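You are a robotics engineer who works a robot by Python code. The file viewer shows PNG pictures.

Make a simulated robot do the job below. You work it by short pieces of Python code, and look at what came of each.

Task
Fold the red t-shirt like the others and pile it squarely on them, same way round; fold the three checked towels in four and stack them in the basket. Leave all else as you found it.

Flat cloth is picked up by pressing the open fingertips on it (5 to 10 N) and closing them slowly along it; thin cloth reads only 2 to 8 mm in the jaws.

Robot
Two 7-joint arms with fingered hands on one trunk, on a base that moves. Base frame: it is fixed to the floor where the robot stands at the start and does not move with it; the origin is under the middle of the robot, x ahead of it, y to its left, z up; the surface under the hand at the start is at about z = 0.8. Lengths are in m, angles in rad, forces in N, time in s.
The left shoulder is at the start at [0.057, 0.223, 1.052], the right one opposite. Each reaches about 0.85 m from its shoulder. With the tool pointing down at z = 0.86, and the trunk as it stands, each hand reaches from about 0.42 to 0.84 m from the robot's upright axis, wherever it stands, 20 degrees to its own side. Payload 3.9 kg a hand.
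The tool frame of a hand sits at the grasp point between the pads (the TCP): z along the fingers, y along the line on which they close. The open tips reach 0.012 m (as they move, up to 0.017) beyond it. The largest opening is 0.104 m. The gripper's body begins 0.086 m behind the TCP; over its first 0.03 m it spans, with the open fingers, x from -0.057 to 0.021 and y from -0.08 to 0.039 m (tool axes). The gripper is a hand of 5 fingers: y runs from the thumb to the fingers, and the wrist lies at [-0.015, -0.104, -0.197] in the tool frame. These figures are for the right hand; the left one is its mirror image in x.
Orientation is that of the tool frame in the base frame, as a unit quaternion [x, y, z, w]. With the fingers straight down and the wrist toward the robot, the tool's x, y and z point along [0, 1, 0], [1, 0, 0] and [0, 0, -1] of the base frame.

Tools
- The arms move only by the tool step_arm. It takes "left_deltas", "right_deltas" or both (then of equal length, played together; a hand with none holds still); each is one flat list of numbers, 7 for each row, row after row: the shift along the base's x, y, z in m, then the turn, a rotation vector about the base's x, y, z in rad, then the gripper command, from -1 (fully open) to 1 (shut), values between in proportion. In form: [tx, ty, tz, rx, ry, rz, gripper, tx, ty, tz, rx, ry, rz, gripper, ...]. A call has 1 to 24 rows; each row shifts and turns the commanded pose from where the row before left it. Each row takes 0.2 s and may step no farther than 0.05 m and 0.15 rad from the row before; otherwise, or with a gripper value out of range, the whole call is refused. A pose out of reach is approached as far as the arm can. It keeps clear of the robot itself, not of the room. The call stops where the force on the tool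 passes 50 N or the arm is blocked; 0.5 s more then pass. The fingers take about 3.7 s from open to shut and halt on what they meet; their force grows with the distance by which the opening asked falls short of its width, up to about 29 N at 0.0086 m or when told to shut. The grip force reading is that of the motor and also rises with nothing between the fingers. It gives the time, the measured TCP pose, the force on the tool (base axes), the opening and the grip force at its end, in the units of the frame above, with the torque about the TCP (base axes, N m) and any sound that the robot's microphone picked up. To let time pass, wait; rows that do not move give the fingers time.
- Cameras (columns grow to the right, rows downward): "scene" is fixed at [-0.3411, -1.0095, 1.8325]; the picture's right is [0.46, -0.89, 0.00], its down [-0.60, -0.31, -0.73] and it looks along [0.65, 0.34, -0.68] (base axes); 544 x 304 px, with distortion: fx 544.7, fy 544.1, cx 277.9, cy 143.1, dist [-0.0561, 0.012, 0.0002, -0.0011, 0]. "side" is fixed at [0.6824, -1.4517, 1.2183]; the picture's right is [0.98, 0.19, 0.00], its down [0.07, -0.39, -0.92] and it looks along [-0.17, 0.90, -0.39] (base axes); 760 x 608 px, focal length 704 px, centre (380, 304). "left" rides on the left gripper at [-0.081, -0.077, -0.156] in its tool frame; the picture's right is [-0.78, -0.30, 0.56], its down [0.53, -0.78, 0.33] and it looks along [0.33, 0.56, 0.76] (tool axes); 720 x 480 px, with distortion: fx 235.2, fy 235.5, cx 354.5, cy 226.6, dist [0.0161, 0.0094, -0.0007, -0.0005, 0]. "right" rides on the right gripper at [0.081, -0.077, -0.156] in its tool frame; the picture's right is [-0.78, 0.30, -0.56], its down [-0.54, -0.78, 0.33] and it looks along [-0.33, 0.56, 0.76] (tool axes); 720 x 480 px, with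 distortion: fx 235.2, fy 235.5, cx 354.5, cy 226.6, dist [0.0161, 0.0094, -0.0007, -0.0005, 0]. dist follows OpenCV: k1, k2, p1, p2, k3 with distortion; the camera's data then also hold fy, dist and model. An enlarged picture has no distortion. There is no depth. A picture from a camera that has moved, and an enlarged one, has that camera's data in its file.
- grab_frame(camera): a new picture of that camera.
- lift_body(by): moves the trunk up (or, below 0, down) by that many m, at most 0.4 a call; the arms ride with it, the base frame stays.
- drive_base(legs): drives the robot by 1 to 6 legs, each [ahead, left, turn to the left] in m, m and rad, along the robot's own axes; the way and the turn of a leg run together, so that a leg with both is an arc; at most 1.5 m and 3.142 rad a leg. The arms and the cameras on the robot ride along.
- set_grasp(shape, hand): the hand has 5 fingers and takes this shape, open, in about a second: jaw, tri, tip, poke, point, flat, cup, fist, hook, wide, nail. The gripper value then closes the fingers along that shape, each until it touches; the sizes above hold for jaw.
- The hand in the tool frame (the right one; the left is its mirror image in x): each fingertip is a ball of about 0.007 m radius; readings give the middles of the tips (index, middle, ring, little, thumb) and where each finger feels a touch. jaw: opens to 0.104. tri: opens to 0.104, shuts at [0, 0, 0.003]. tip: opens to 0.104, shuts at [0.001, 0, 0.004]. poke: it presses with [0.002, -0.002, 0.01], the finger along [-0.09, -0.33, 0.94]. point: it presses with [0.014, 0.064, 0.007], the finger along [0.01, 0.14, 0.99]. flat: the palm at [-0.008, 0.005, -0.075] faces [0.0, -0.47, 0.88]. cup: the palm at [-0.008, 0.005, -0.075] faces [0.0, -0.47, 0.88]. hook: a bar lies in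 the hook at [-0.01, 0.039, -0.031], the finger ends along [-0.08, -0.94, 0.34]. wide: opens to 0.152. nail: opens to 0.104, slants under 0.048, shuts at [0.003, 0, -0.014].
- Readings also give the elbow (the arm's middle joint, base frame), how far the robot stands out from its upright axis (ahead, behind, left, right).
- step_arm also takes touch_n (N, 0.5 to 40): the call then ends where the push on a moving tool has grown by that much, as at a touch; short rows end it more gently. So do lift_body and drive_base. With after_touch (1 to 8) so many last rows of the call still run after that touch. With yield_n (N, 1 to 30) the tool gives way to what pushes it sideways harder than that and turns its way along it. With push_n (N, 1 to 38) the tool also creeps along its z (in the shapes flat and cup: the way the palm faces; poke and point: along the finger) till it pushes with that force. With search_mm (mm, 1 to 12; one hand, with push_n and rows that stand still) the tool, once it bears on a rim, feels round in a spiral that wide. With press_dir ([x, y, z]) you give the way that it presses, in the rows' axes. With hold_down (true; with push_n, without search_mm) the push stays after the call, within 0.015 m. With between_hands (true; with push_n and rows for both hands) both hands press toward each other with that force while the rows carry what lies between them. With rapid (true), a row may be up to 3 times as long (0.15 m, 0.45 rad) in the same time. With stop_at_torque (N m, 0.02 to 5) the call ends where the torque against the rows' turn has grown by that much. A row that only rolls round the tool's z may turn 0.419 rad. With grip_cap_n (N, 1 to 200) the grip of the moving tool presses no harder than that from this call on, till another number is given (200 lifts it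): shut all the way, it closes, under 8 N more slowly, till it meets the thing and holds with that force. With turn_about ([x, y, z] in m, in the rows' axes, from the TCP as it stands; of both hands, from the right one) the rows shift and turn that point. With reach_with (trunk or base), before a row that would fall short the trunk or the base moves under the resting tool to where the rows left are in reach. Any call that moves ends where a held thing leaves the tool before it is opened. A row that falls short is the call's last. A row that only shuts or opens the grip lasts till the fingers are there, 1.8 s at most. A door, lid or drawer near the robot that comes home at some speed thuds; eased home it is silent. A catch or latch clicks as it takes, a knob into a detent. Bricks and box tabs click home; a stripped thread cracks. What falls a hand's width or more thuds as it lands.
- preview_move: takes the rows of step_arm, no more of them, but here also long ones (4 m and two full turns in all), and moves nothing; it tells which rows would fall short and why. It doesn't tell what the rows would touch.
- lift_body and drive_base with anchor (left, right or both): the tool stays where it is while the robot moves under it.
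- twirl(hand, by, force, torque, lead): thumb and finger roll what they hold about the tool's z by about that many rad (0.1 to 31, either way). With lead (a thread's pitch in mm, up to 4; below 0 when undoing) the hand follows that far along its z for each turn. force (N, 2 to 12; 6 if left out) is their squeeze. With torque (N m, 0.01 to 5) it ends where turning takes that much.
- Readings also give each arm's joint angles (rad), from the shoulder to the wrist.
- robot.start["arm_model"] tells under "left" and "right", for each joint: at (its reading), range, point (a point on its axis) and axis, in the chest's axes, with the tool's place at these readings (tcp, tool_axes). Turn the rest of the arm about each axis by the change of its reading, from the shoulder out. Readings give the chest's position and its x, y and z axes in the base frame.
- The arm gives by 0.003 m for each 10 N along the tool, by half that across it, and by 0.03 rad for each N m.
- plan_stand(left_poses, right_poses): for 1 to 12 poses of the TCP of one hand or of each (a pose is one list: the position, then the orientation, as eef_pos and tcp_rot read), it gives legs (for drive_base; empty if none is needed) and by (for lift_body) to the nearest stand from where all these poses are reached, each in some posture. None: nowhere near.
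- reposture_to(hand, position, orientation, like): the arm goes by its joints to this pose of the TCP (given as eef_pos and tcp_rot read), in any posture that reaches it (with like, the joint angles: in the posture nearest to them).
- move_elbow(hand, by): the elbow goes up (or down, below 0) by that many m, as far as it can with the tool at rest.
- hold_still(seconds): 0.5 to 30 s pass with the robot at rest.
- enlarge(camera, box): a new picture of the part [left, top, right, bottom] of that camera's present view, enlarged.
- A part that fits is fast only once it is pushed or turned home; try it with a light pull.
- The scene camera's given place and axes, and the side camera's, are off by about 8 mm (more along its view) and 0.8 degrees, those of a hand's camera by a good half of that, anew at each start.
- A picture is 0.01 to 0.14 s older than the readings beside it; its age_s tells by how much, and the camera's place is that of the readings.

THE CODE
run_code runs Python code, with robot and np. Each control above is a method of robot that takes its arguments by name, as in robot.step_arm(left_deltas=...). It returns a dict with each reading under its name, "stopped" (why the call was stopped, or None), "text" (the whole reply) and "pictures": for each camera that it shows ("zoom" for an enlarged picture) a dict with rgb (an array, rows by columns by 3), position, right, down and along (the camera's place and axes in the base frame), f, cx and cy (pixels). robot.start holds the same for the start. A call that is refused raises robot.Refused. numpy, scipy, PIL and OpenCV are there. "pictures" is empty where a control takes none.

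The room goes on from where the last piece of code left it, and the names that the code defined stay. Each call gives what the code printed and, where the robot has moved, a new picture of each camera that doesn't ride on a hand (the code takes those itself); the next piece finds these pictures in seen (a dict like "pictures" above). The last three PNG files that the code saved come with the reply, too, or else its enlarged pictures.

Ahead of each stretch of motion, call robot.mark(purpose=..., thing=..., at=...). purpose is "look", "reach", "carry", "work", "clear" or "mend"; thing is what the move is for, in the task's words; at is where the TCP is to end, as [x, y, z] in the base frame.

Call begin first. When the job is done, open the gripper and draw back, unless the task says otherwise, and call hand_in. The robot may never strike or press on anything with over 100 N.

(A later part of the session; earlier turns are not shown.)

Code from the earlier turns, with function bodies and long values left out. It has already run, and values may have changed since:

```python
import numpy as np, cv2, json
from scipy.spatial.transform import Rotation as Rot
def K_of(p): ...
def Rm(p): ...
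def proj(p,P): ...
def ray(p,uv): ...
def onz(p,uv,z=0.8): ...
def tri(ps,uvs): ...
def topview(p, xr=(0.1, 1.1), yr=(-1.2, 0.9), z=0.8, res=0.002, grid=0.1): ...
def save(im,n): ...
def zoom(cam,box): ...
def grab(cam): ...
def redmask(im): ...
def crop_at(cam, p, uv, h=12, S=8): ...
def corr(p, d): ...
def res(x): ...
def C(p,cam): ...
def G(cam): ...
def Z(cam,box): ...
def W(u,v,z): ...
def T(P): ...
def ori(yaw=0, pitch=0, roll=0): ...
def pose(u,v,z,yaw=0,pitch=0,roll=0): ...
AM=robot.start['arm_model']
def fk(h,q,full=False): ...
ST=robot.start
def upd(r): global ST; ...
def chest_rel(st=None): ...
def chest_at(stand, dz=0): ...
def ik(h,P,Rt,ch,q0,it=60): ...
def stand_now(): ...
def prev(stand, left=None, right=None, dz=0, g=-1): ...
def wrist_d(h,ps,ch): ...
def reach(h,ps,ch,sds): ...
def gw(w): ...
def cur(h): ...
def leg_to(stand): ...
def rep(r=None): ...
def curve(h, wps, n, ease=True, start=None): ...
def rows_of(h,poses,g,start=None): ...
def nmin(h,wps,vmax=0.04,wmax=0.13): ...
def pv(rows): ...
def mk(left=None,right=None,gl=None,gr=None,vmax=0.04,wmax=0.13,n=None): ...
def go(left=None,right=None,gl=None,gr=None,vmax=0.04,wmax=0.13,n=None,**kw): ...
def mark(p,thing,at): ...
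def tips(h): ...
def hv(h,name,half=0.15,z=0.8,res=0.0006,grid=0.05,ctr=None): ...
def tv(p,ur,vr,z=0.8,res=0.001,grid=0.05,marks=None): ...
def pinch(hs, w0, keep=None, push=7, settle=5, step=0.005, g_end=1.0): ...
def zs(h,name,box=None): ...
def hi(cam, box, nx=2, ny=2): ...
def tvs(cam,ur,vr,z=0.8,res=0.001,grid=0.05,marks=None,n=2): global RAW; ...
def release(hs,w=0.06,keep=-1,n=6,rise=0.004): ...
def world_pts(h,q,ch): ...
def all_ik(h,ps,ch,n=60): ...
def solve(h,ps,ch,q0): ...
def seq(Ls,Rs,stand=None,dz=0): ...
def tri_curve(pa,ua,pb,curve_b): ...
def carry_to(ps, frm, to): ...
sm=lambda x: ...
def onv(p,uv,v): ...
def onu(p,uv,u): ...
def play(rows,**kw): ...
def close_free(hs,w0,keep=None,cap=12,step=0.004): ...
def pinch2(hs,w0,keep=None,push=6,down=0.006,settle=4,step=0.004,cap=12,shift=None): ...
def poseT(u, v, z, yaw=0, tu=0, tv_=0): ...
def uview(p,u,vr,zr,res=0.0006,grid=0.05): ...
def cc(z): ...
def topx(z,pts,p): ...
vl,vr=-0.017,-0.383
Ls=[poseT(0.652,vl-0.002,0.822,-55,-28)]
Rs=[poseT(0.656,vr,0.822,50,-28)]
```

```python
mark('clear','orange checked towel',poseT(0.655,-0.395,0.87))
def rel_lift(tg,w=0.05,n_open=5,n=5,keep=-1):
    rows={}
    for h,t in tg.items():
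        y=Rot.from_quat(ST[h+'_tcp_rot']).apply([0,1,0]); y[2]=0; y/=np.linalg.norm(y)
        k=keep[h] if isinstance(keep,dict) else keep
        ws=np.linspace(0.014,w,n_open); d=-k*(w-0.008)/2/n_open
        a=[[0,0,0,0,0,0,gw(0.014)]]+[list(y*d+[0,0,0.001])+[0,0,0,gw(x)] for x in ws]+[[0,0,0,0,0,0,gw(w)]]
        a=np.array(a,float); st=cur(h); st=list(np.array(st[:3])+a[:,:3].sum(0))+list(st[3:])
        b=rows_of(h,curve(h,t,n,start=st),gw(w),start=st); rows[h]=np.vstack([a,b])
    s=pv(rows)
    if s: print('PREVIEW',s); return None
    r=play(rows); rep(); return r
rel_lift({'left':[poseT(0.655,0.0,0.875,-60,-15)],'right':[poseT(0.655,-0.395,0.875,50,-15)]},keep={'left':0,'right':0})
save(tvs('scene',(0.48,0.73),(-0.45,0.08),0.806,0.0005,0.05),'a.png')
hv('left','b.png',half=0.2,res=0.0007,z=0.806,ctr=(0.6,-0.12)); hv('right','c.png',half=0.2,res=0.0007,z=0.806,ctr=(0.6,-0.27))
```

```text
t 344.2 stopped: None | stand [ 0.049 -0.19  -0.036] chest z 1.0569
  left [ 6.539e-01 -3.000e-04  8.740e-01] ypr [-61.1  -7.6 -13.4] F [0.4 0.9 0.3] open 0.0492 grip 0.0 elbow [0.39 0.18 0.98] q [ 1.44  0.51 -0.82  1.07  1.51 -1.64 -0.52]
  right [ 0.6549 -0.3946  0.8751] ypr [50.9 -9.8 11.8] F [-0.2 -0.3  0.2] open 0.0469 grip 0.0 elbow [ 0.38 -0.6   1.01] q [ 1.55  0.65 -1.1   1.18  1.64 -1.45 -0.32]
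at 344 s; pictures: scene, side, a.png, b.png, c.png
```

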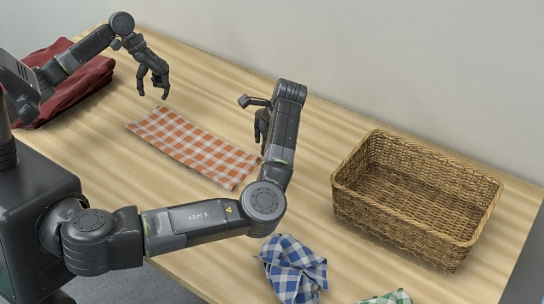

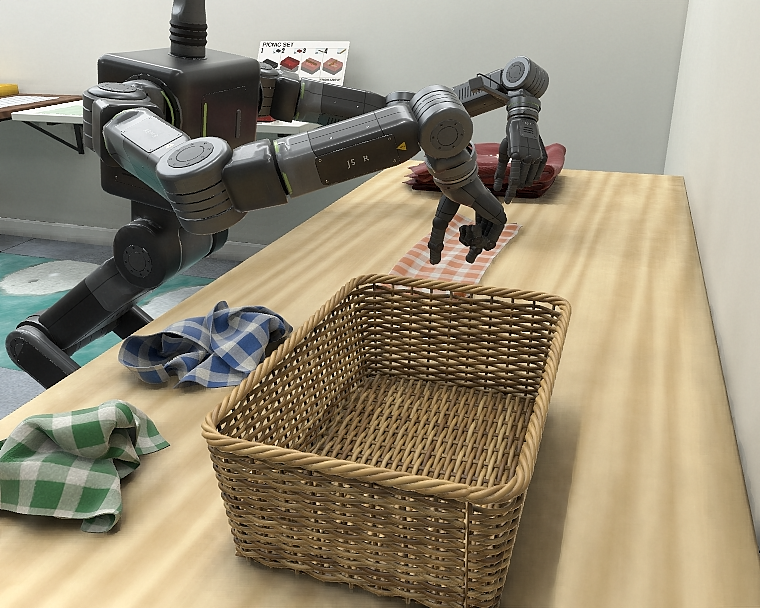

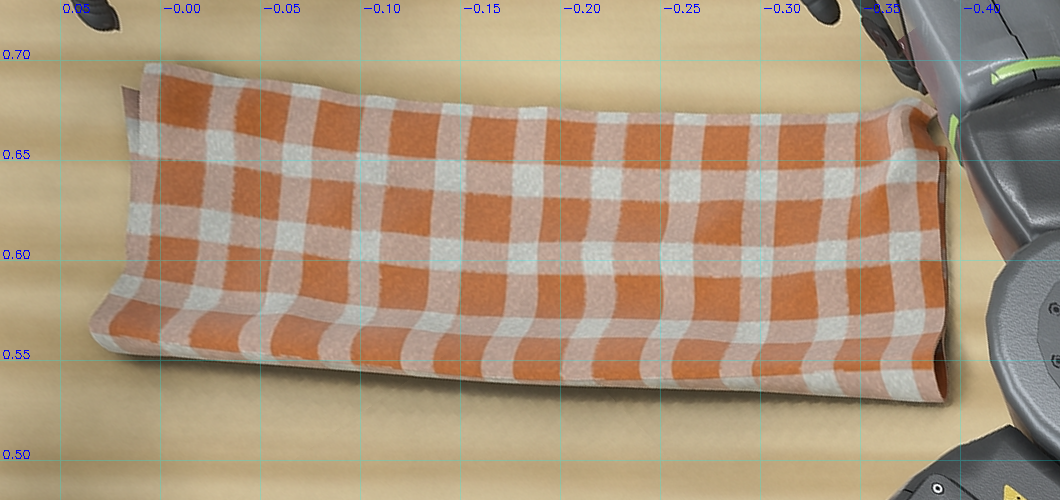

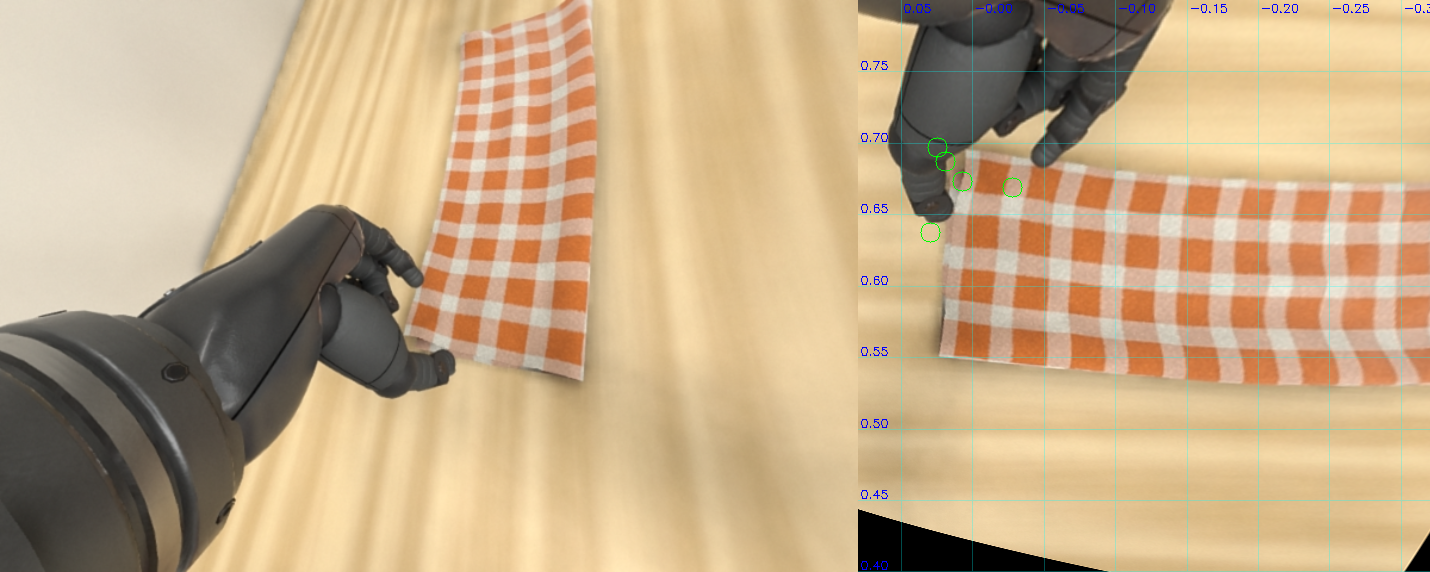

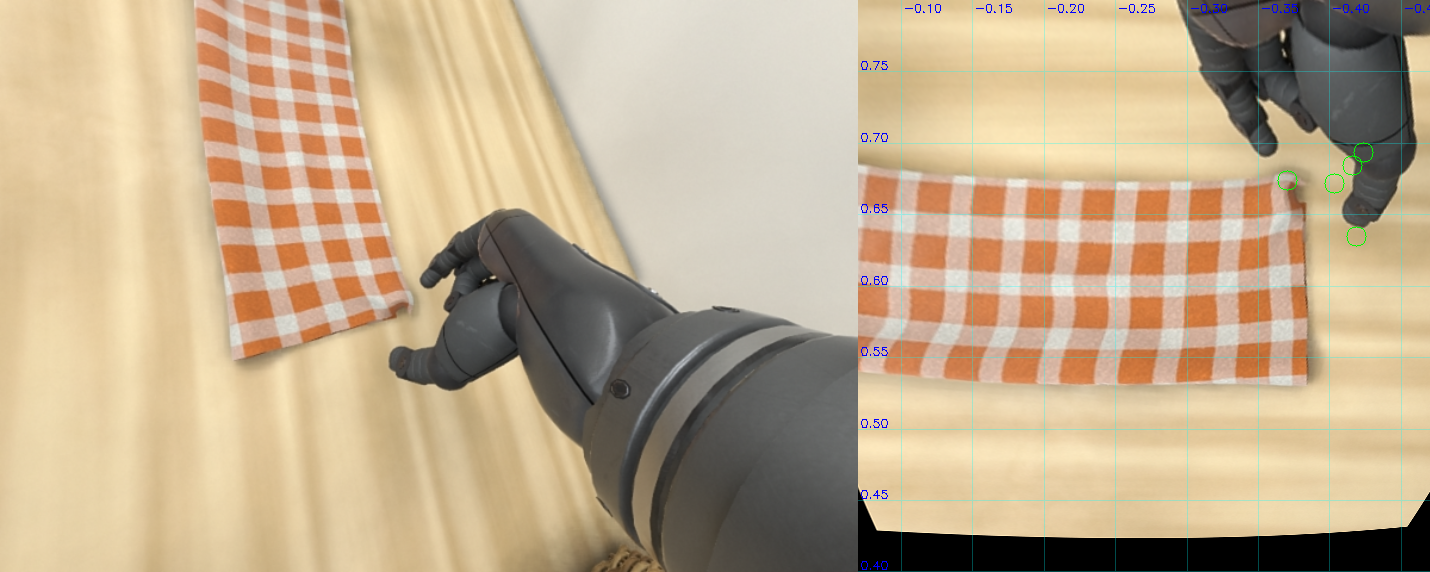

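```python
save(Z('right',[270,190,380,280])['rgb'],'a.png')
save(np.vstack([tvs('scene',(0.55,0.90),(-1.02,-0.58),0.925,0.0006,0.05),tvs('scene',(0.55,0.90),(-1.02,-0.58),0.81,0.0006,0.05)]),'b.png')
save(np.vstack([tv(G('left'),(0.5,0.72),(-0.42,0.05),0.808,0.0005,0.02),tv(G('right'),(0.5,0.72),(-0.42,0.05),0.808,0.0005,0.02)]),'c.png')
```

```text
at 344 s; pictures: a.png, b.png, c.png
```

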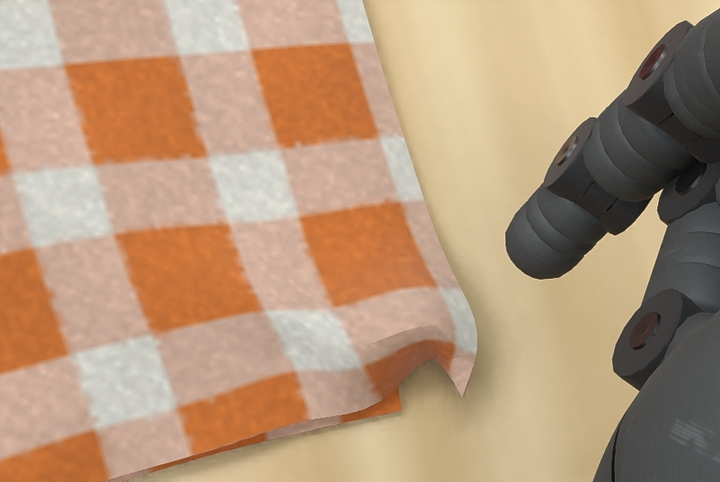

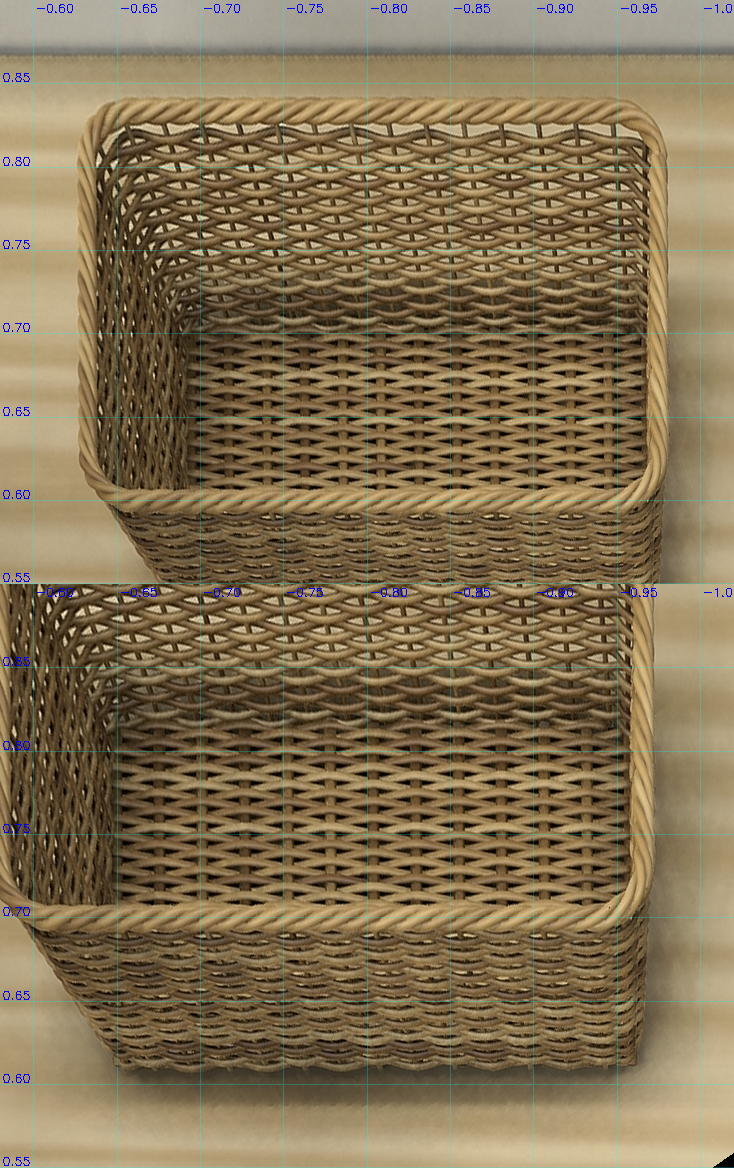

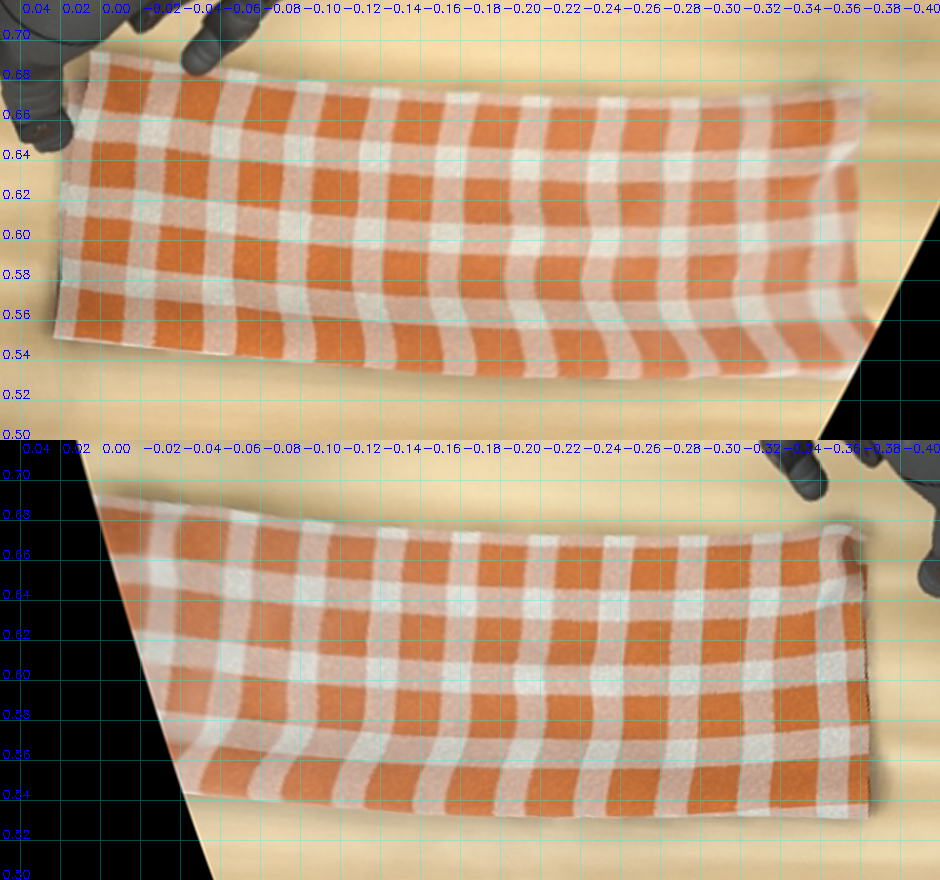

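```python
Lr=pose(0.56,0.04,0.97,-30,5)
Rs=[pose(0.61,-0.22,0.87,80),pose(0.603,-0.1835,0.815,87.4),pose(0.61,-0.25,0.95,87),pose(0.63,-0.36,1.15,85,10)]
print(seq([Lr]*4,Rs))
ch=chest_at(stand_now()); q=np.array(ST['right_joint angles'])
for p in Rs:
    q,e=solve('right',p,ch,q); print(np.round(q,2),round(e,4))
for S in [(0.12,-0.6,0),(0.12,-0.7,0),(0.1,-0.62,-10),(0.1,-0.55,-15)]:
    Bs=[pose(0.717,-0.92,1.15,90,10),pose(0.717,-0.92,1.0,90,0),pose(0.717,-0.82,0.9,90,-10),pose(0.717,-0.73,0.83,90,-25)]
    print(S,seq(None,Bs,S))
print(np.round(AM['right']['range'],2))
```

```text
[]
[ 1.49  0.45 -1.12  1.42  1.6  -1.3  -0.51] 0.0
[ 1.42  0.35 -1.16  1.34  1.59 -1.25 -0.66] 0.0001
[ 1.62  0.46 -1.05  1.33  1.75 -1.49 -0.65] 0.0
[ 1.99  0.46 -0.9   0.8   1.92 -1.82 -0.83] 0.0
(0.12, -0.6, 0) [('right', 'row 1, 2 (row 1: joint 6 at its end (1 is at the shoulder); short by 0.047 m and 0.122 rad; another posture of the arm reaches the last pose; with rea')]
(0.12, -0.7, 0) []
(0.1, -0.62, -10) [('right', 'row 1, 2, 3 (row 1: the arm is stretched; short by 0.103 m and 0.332 rad; another posture of the arm reaches the last pose; with reach_with the robot ')]
(0.1, -0.55, -15) [('right', 'row 1, 2, 3, 4 (row 1: the arm is stretched; short by 0.144 m and 0.506 rad; another posture of the arm reaches the last pose; with reach_with the rob')]
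[[-1.15  2.97]
 [-0.4   2.57]
 [-2.57  2.57]
 [ 0.03  2.51]
 [-2.86  2.86]
 [-2.01  2.01]
 [-3.    3.  ]]
at 344 s; pictures: scene, side
```

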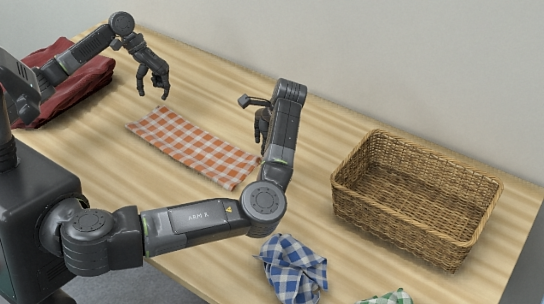

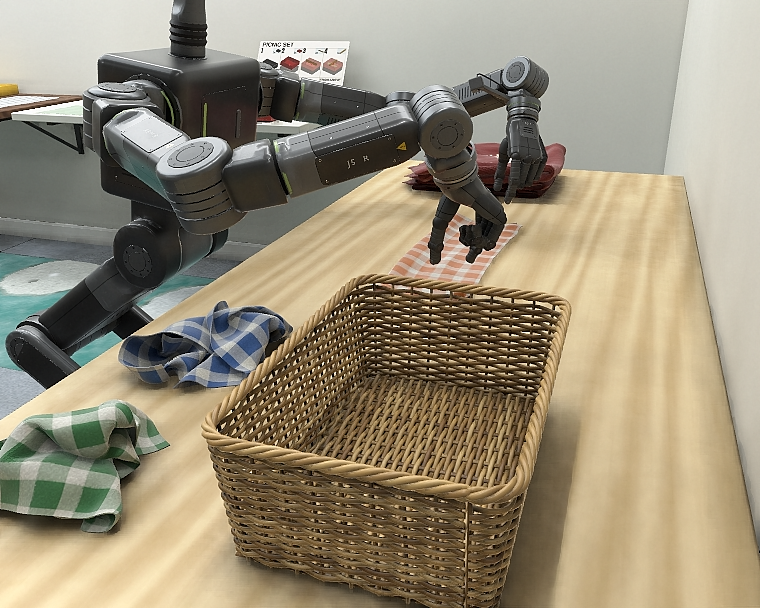

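```python
tg=pose(0.603,-0.1835,0.824,87.4)
mark('reach','orange checked towel',tg)
go(left=[Lr],right=[pose(0.615,-0.23,0.875,78),tg],gl=gw(0.05),gr=gw(0.062),vmax=0.035); rep()
pinch2(['right'],{'right':0.062},{'right':0},push=7,down=0.007,cap=16,step=0.005)
save(tvs('scene',(0.48,0.73),(-0.45,0.08),0.806,0.0005,0.05),'a.png')
save(np.hstack([G('right')['rgb'],Z('right',[260,170,440,350])['rgb'][:480]]),'b.png'); save(Z('side',[370,180,530,300])['rgb'],'c.png')
```

```text
t 347.2 stopped: None | stand [ 0.049 -0.19  -0.036] chest z 1.0568
  left [0.5604 0.0403 0.9701] ypr [-29.8   5.2   0.4] F [0.2 0.8 0.2] open 0.0492 grip 0.0 elbow [0.29 0.29 0.98] q [ 1.31  0.96 -0.64  1.99  1.3  -1.5   0.31]
  right [ 0.6026 -0.1839  0.8237] ypr [87.5 -0.   0. ] F [-0.1 -0.2  0.2] open 0.0644 grip 0.0 elbow [ 0.41 -0.51  0.96] q [ 1.44  0.35 -1.16  1.34  1.6  -1.26 -0.65]
t 348.9 stopped: None | stand [ 0.049 -0.19  -0.036] chest z 1.0568
  left [0.5602 0.04   0.97  ] ypr [-29.8   5.2   0.3] F [0.3 0.8 0.3] open 0.0492 grip 0.1 elbow [0.29 0.29 0.98] q [ 1.31  0.96 -0.64  1.99  1.3  -1.5   0.31]
  right [ 0.6032 -0.1836  0.8123] ypr [87.5  0.  -0.2] F [ 0.1 -1.3  8.1] open 0.0436 grip 1.5 elbow [ 0.41 -0.51  0.96] q [ 1.41  0.35 -1.16  1.34  1.59 -1.25 -0.66]
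t 356.2 stopped: None | stand [ 0.049 -0.19  -0.036] chest z 1.0568
  left [0.5604 0.0402 0.9708] ypr [-29.8   5.2   0.4] F [0.5 0.7 0.1] open 0.0492 grip 0.1 elbow [0.29 0.29 0.98] q [ 1.31  0.96 -0.64  1.99  1.3  -1.5   0.31]
  right [ 0.6038 -0.1838  0.8116] ypr [87.4  0.2 -0.2] F [ 1.7 -0.8  7.7] open 0.0102 grip 15.7 elbow [ 0.41 -0.51  0.96] q [ 1.41  0.35 -1.16  1.34  1.58 -1.24 -0.67]
at 356 s; pictures: scene, side, a.png, b.png, c.png
```

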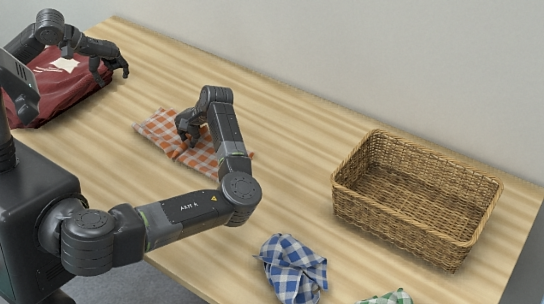

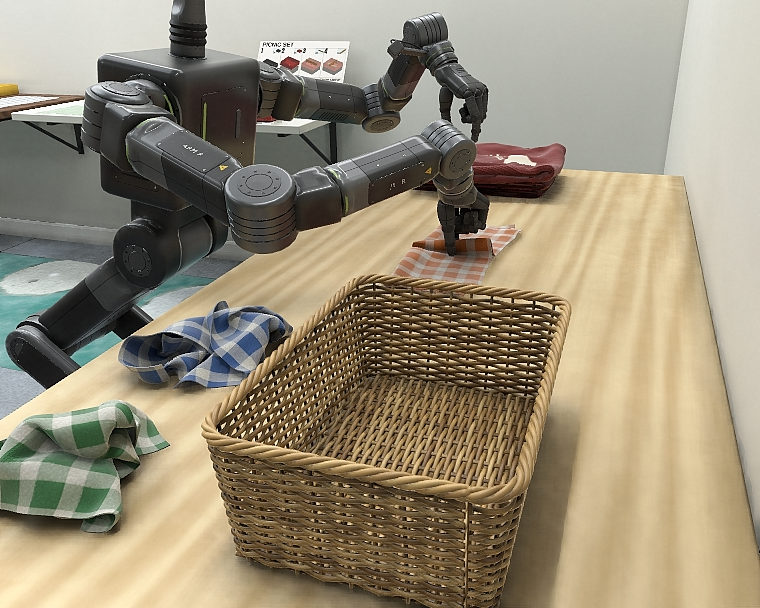

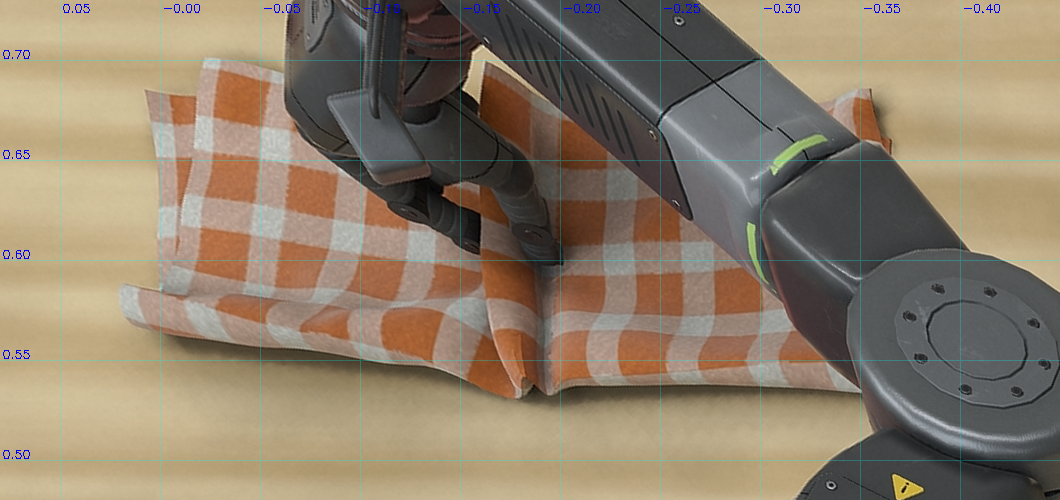

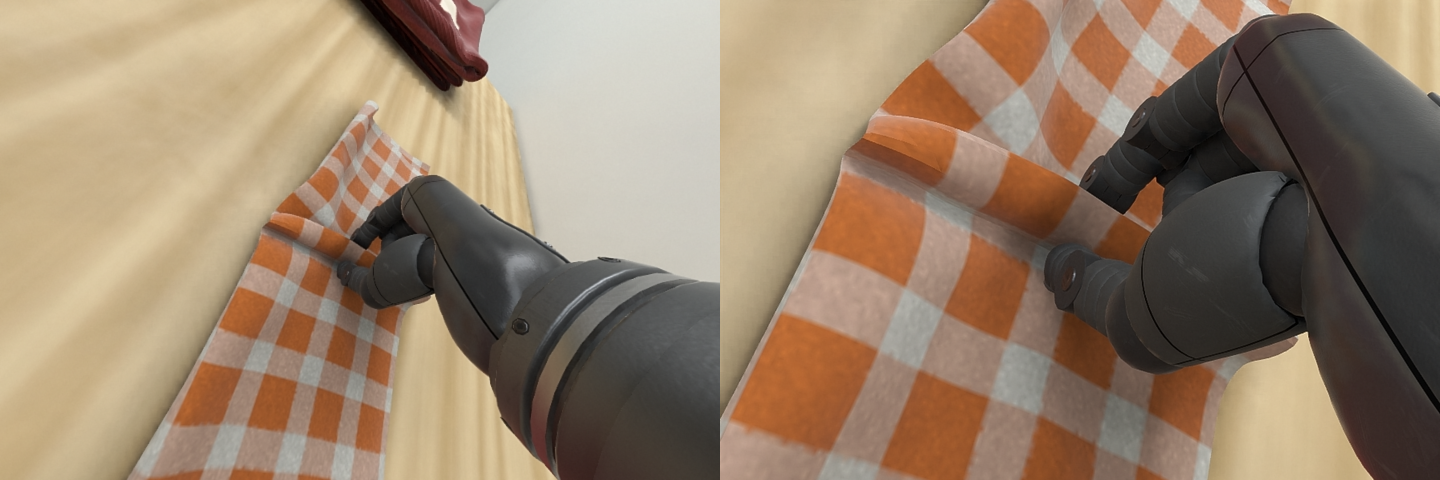

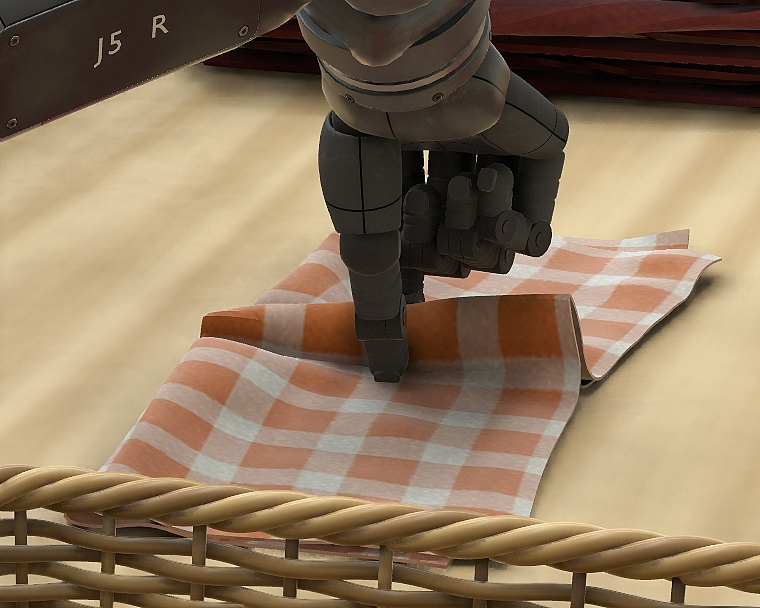

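```python
mark('work','orange checked towel',pose(0.63,-0.36,1.15))
go(right=[pose(0.6035,-0.1838,0.865,87.4)],gr=1,n=6); rep()
save(np.hstack([G('right')['rgb'],G('left')['rgb']]),'b.png'); save(Z('side',[380,170,530,290])['rgb'],'c.png'); save(Z('scene',[130,90,260,190])['rgb'],'a.png')
```

```text
t 357.9 stopped: None | stand [ 0.049 -0.19  -0.036] chest z 1.0567
  left [0.5607 0.0403 0.9706] ypr [-29.8   5.2   0.3] F [0.6 0.6 0.4] open 0.0492 grip 0.1 elbow [0.29 0.29 0.98] q [ 1.31  0.96 -0.64  1.99  1.31 -1.5   0.31]
  right [ 0.6026 -0.1838  0.8616] ypr [87.4  0.1  0. ] F [ 0.   0.  -0.3] open 0.0083 grip 15.7 elbow [ 0.42 -0.51  0.98] q [ 1.48  0.35 -1.12  1.35  1.61 -1.32 -0.61]
at 358 s; pictures: scene, side, b.png, c.png, a.png
```

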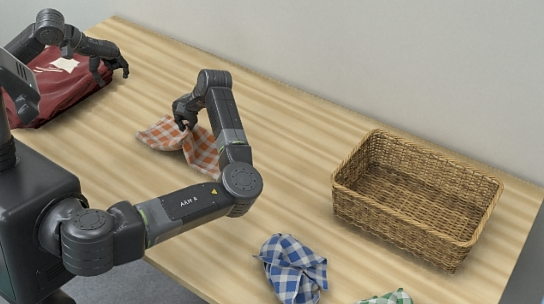

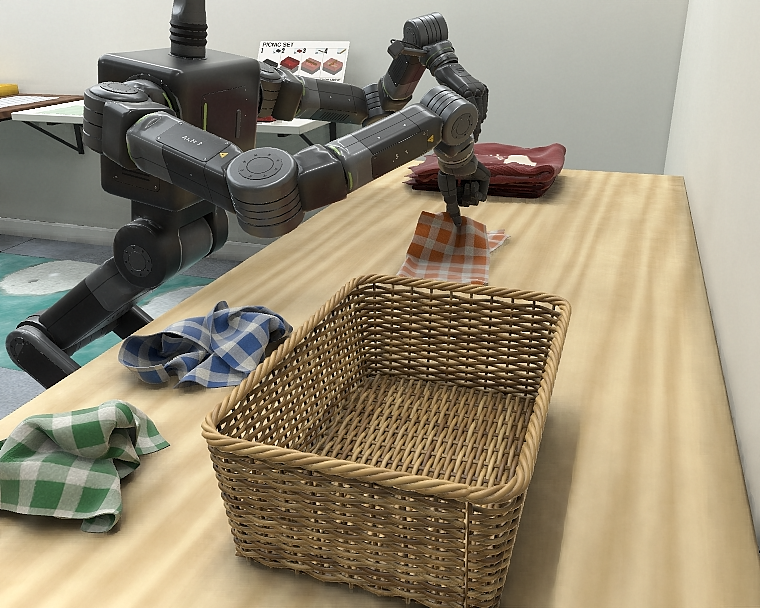

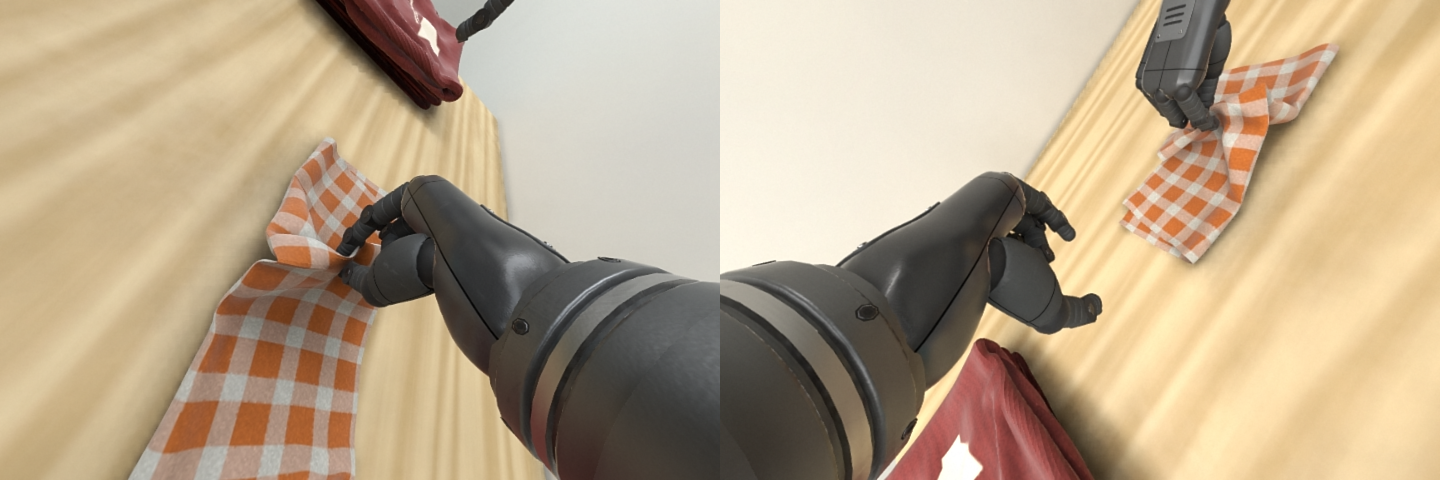

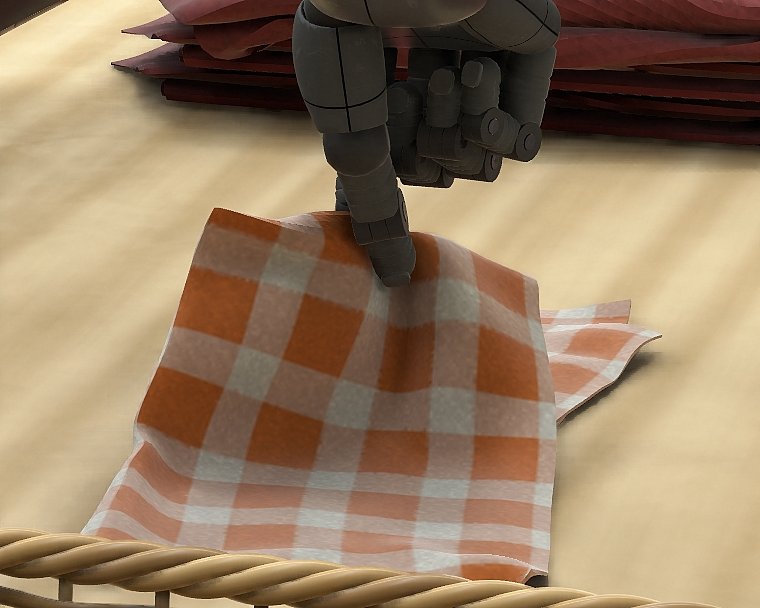

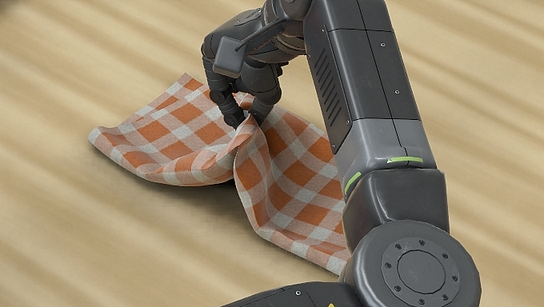

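```python
save(Z('left',[380,30,640,280])['rgb'],'a.png'); save(Z('left',[420,70,540,190])['rgb'],'b.png'); save(Z('right',[240,180,420,330])['rgb'],'c.png'); print(ST['right_fingertips'])
```

```text
[[0.005, 0.0075, 0.003], [-0.0085, -0.003, -0.058], [-0.0247, -0.0038, -0.0661], [-0.0368, -0.0066, -0.0696], [0.0028, -0.0067, 0.0022]]
at 358 s; pictures: a.png, b.png, c.png
```

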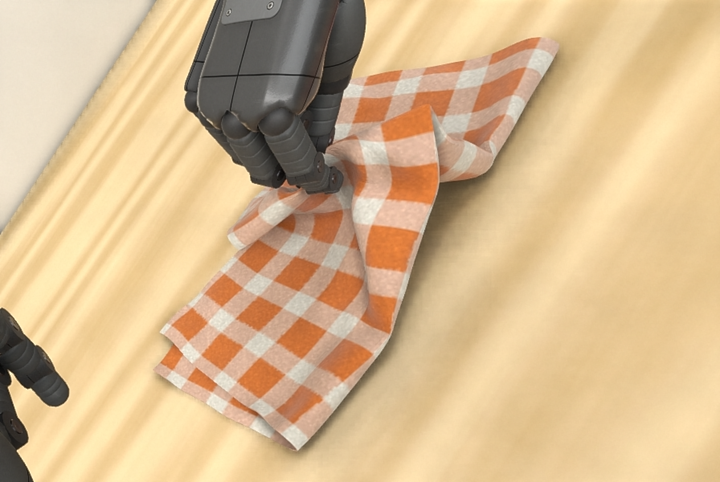

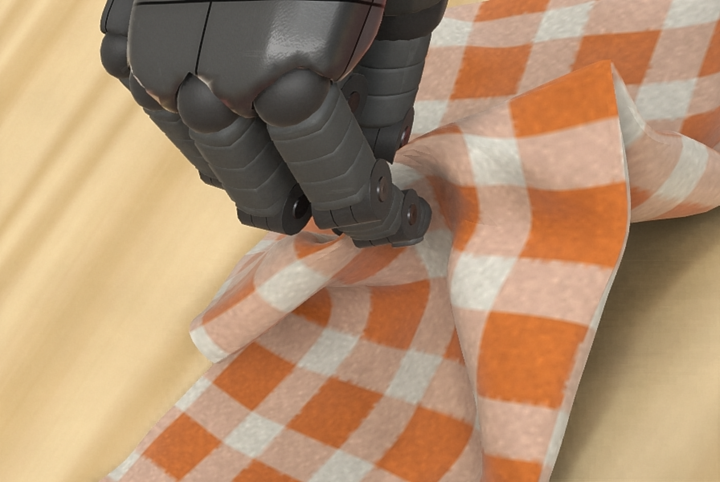

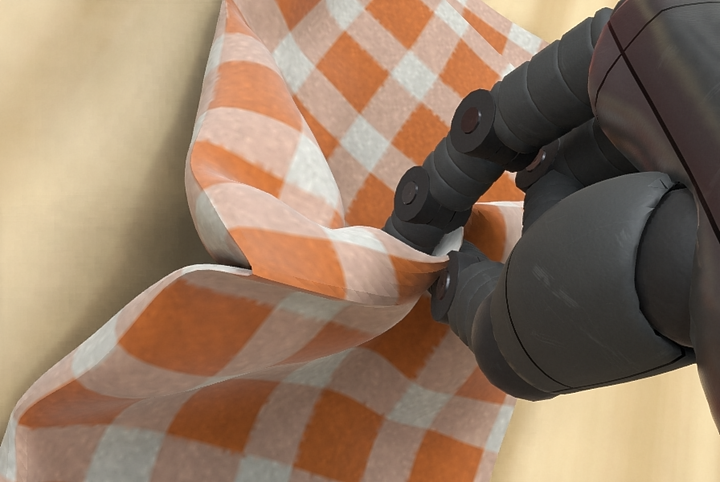

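```python
go(right=[pose(0.6035,-0.19,0.935,87.4)],gr=1,n=6); rep()
save(np.hstack([G('right')['rgb'],Z('left',[380,20,640,270])['rgb'][:480]]),'b.png'); save(Z('side',[370,130,550,290])['rgb'],'c.png'); save(Z('scene',[120,70,270,190])['rgb'],'a.png')
```

```text
t 360.2 stopped: None | stand [ 0.049 -0.19  -0.036] chest z 1.057
  left [0.5608 0.0402 0.9704] ypr [-29.8   5.1   0.3] F [0.6 0.6 0.4] open 0.0492 grip 0.2 elbow [0.29 0.29 0.98] q [ 1.31  0.96 -0.64  1.99  1.3  -1.5   0.31]
  right [ 0.6037 -0.1903  0.9351] ypr [87.4  0.1  0. ] F [ 0.5 -0.4 -0.4] open 0.0033 grip 16.2 elbow [ 0.42 -0.51  1.02] q [ 1.61  0.34 -1.08  1.32  1.69 -1.43 -0.57]
at 361 s; pictures: scene, side, b.png, c.png, a.png
```

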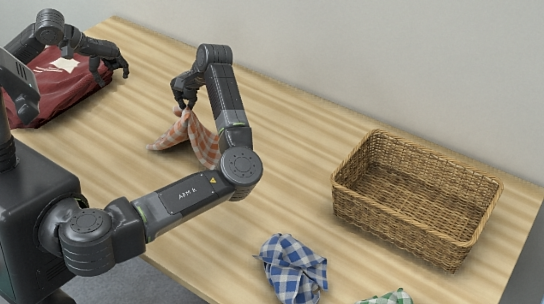

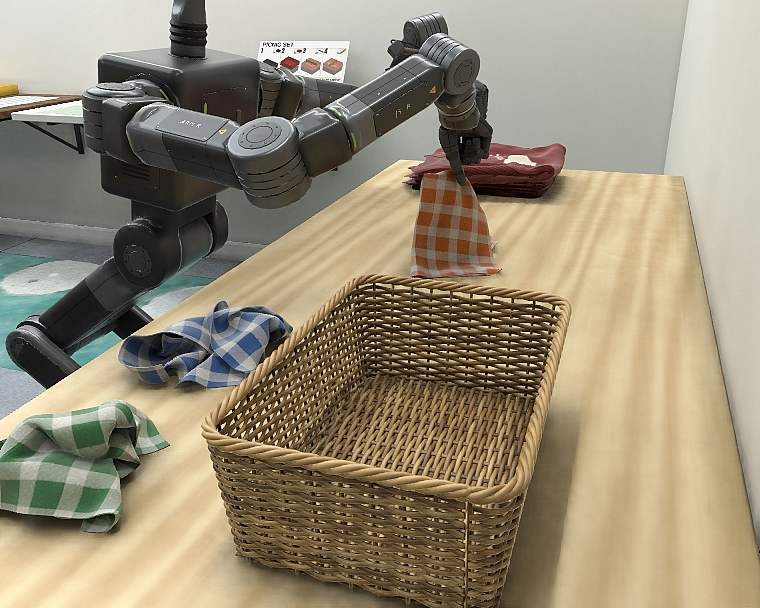

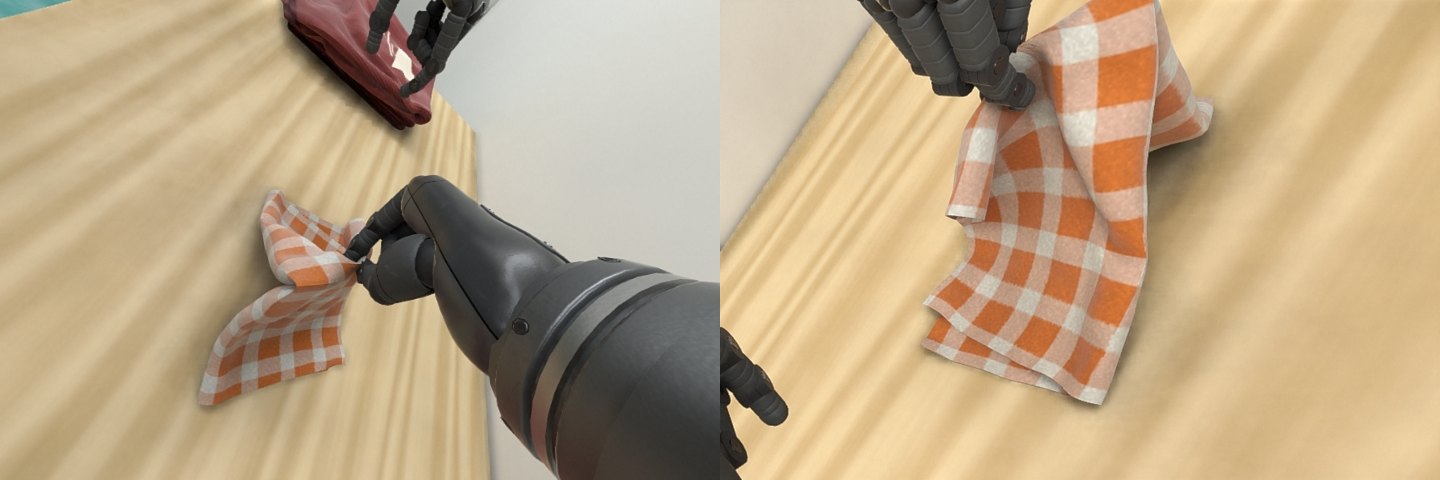

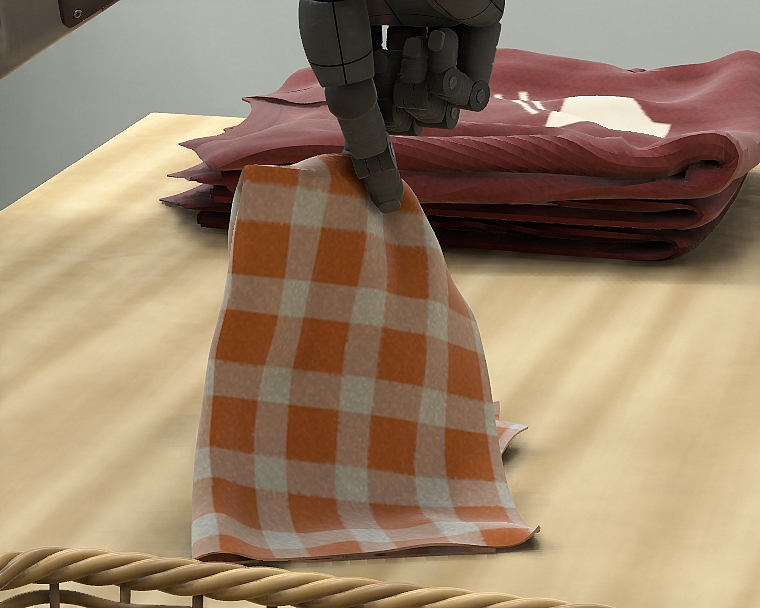

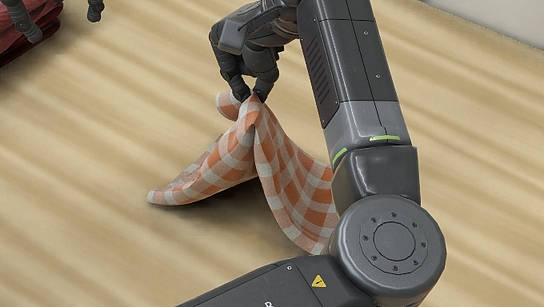

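```python
print(ST['right_fingertips'])
go(right=[pose(0.612,-0.24,1.02,87.4),pose(0.63,-0.36,1.15,87.4,5)],gr=1,vmax=0.03,grip_cap_n=10); rep(); print(ST['right_fingertips'])
save(np.hstack([G('right')['rgb'],G('left')['rgb']]),'b.png'); save(Z('side',[340,0,600,260])['rgb'],'c.png'); save(Z('scene',[150,0,350,150])['rgb'],'a.png')
```

```text
[[0.0025, 0.0006, 0.0017], [-0.0082, -0.0024, -0.0576], [-0.0247, -0.0038, -0.0661], [-0.0368, -0.0066, -0.0696], [-0.0113, 0.0018, -0.0034]]
t 364.0 stopped: None | stand [ 0.049 -0.19  -0.036] chest z 1.0563
  left [0.5607 0.0398 0.9707] ypr [-29.8   5.2   0.4] F [0.6 1.  0.3] open 0.0492 grip 0.0 elbow [0.29 0.29 0.98] q [ 1.31  0.96 -0.64  1.99  1.31 -1.5   0.31]
  right [ 0.6299 -0.3593  1.149 ] ypr [87.3  4.4  0.4] F [ 0.1 -0.2 -0.4] open 0.0 grip 10.0 elbow [ 0.4  -0.52  1.15] q [ 2.04  0.38 -0.91  0.7   1.85 -1.91 -0.89]
[[0.0038, 0.0004, 0.002], [-0.0082, -0.0024, -0.0576], [-0.0247, -0.0038, -0.0661], [-0.0368, -0.0066, -0.0696], [-0.0109, 0.0017, -0.001]]
at 366 s; pictures: scene, side, b.png, c.png, a.png
```

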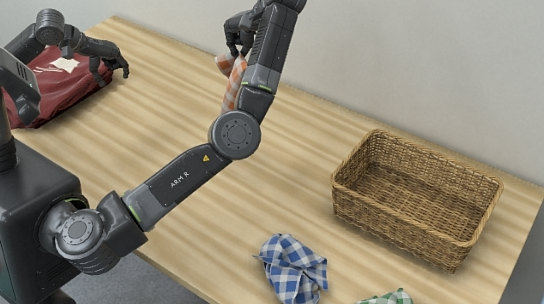

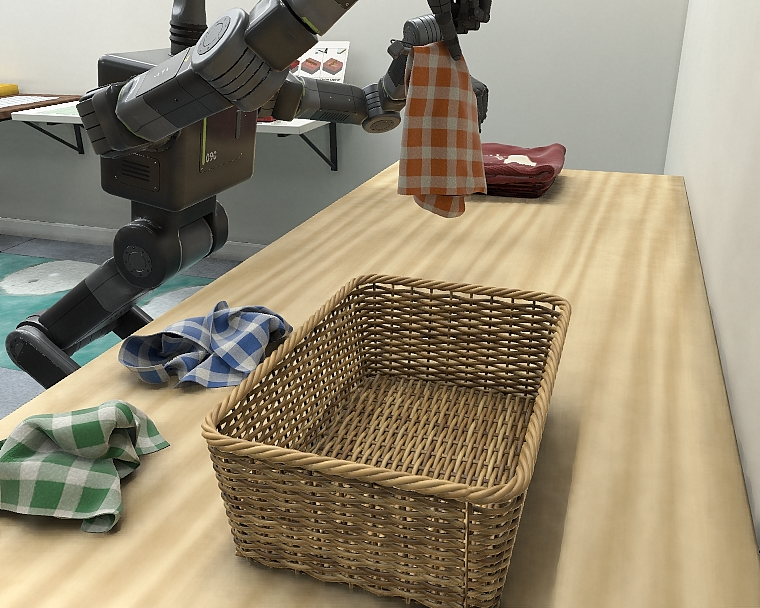

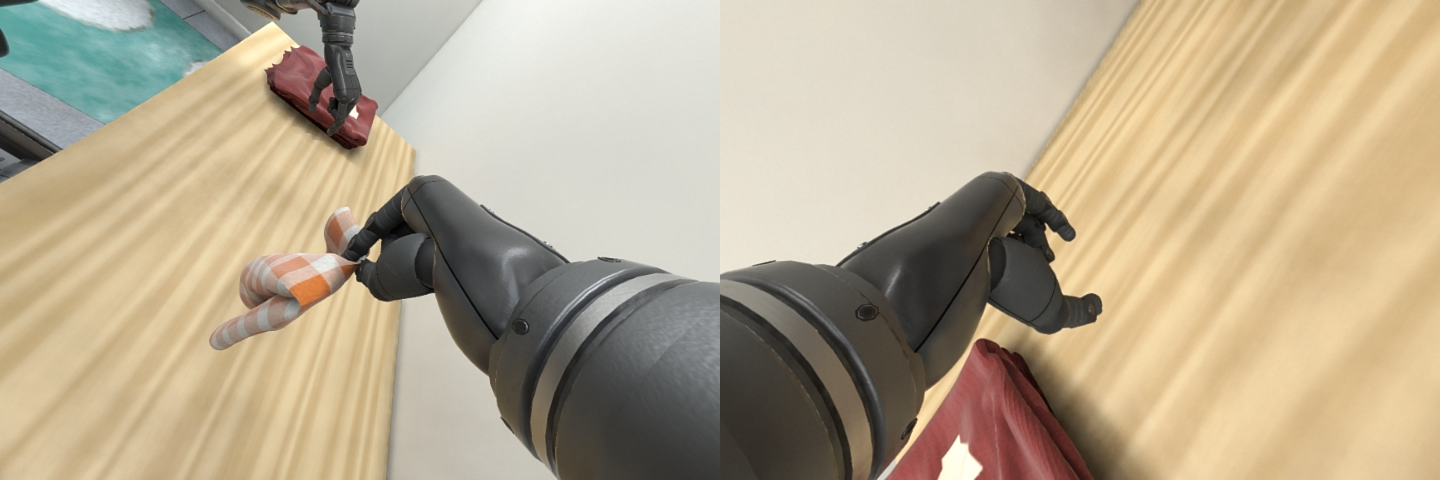

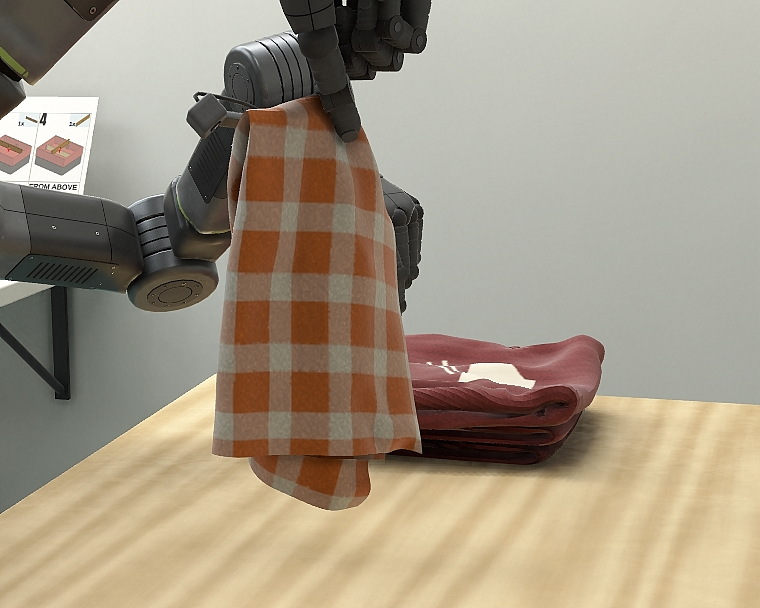

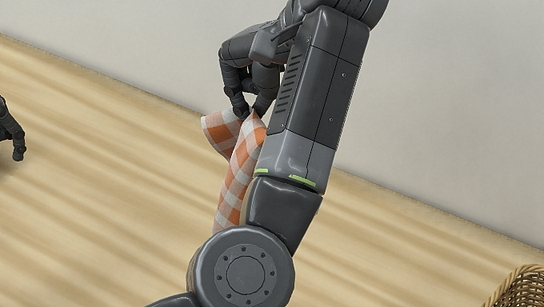

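```python
mark('mend','orange checked towel',pose(0.60,-0.41,0.825))
go(right=[pose(0.60,-0.19,1.03,87.4)],gr=1,vmax=0.03); rep()
save(Z('left',[380,0,640,250])['rgb'],'b.png'); save(Z('right',[180,160,420,400])['rgb'],'c.png'); save(Z('scene',[110,30,270,180])['rgb'],'a.png')
```

```text
t 368.2 stopped: None | stand [ 0.049 -0.19  -0.036] chest z 1.0569
  left [0.5607 0.0401 0.9705] ypr [-29.8   5.2   0.4] F [0.6 0.5 1.1] open 0.0492 grip 0.1 elbow [0.29 0.29 0.98] q [ 1.31  0.96 -0.64  1.99  1.3  -1.5   0.31]
  right [ 0.5999 -0.1897  1.0307] ypr [87.2  0.4 -0.3] F [ 0.4 -0.1 -0.3] open 0.0 grip 10.1 elbow [ 0.43 -0.49  1.08] q [ 1.79  0.28 -1.03  1.21  1.76 -1.55 -0.53]
at 370 s; pictures: scene, side, b.png, c.png, a.png
```

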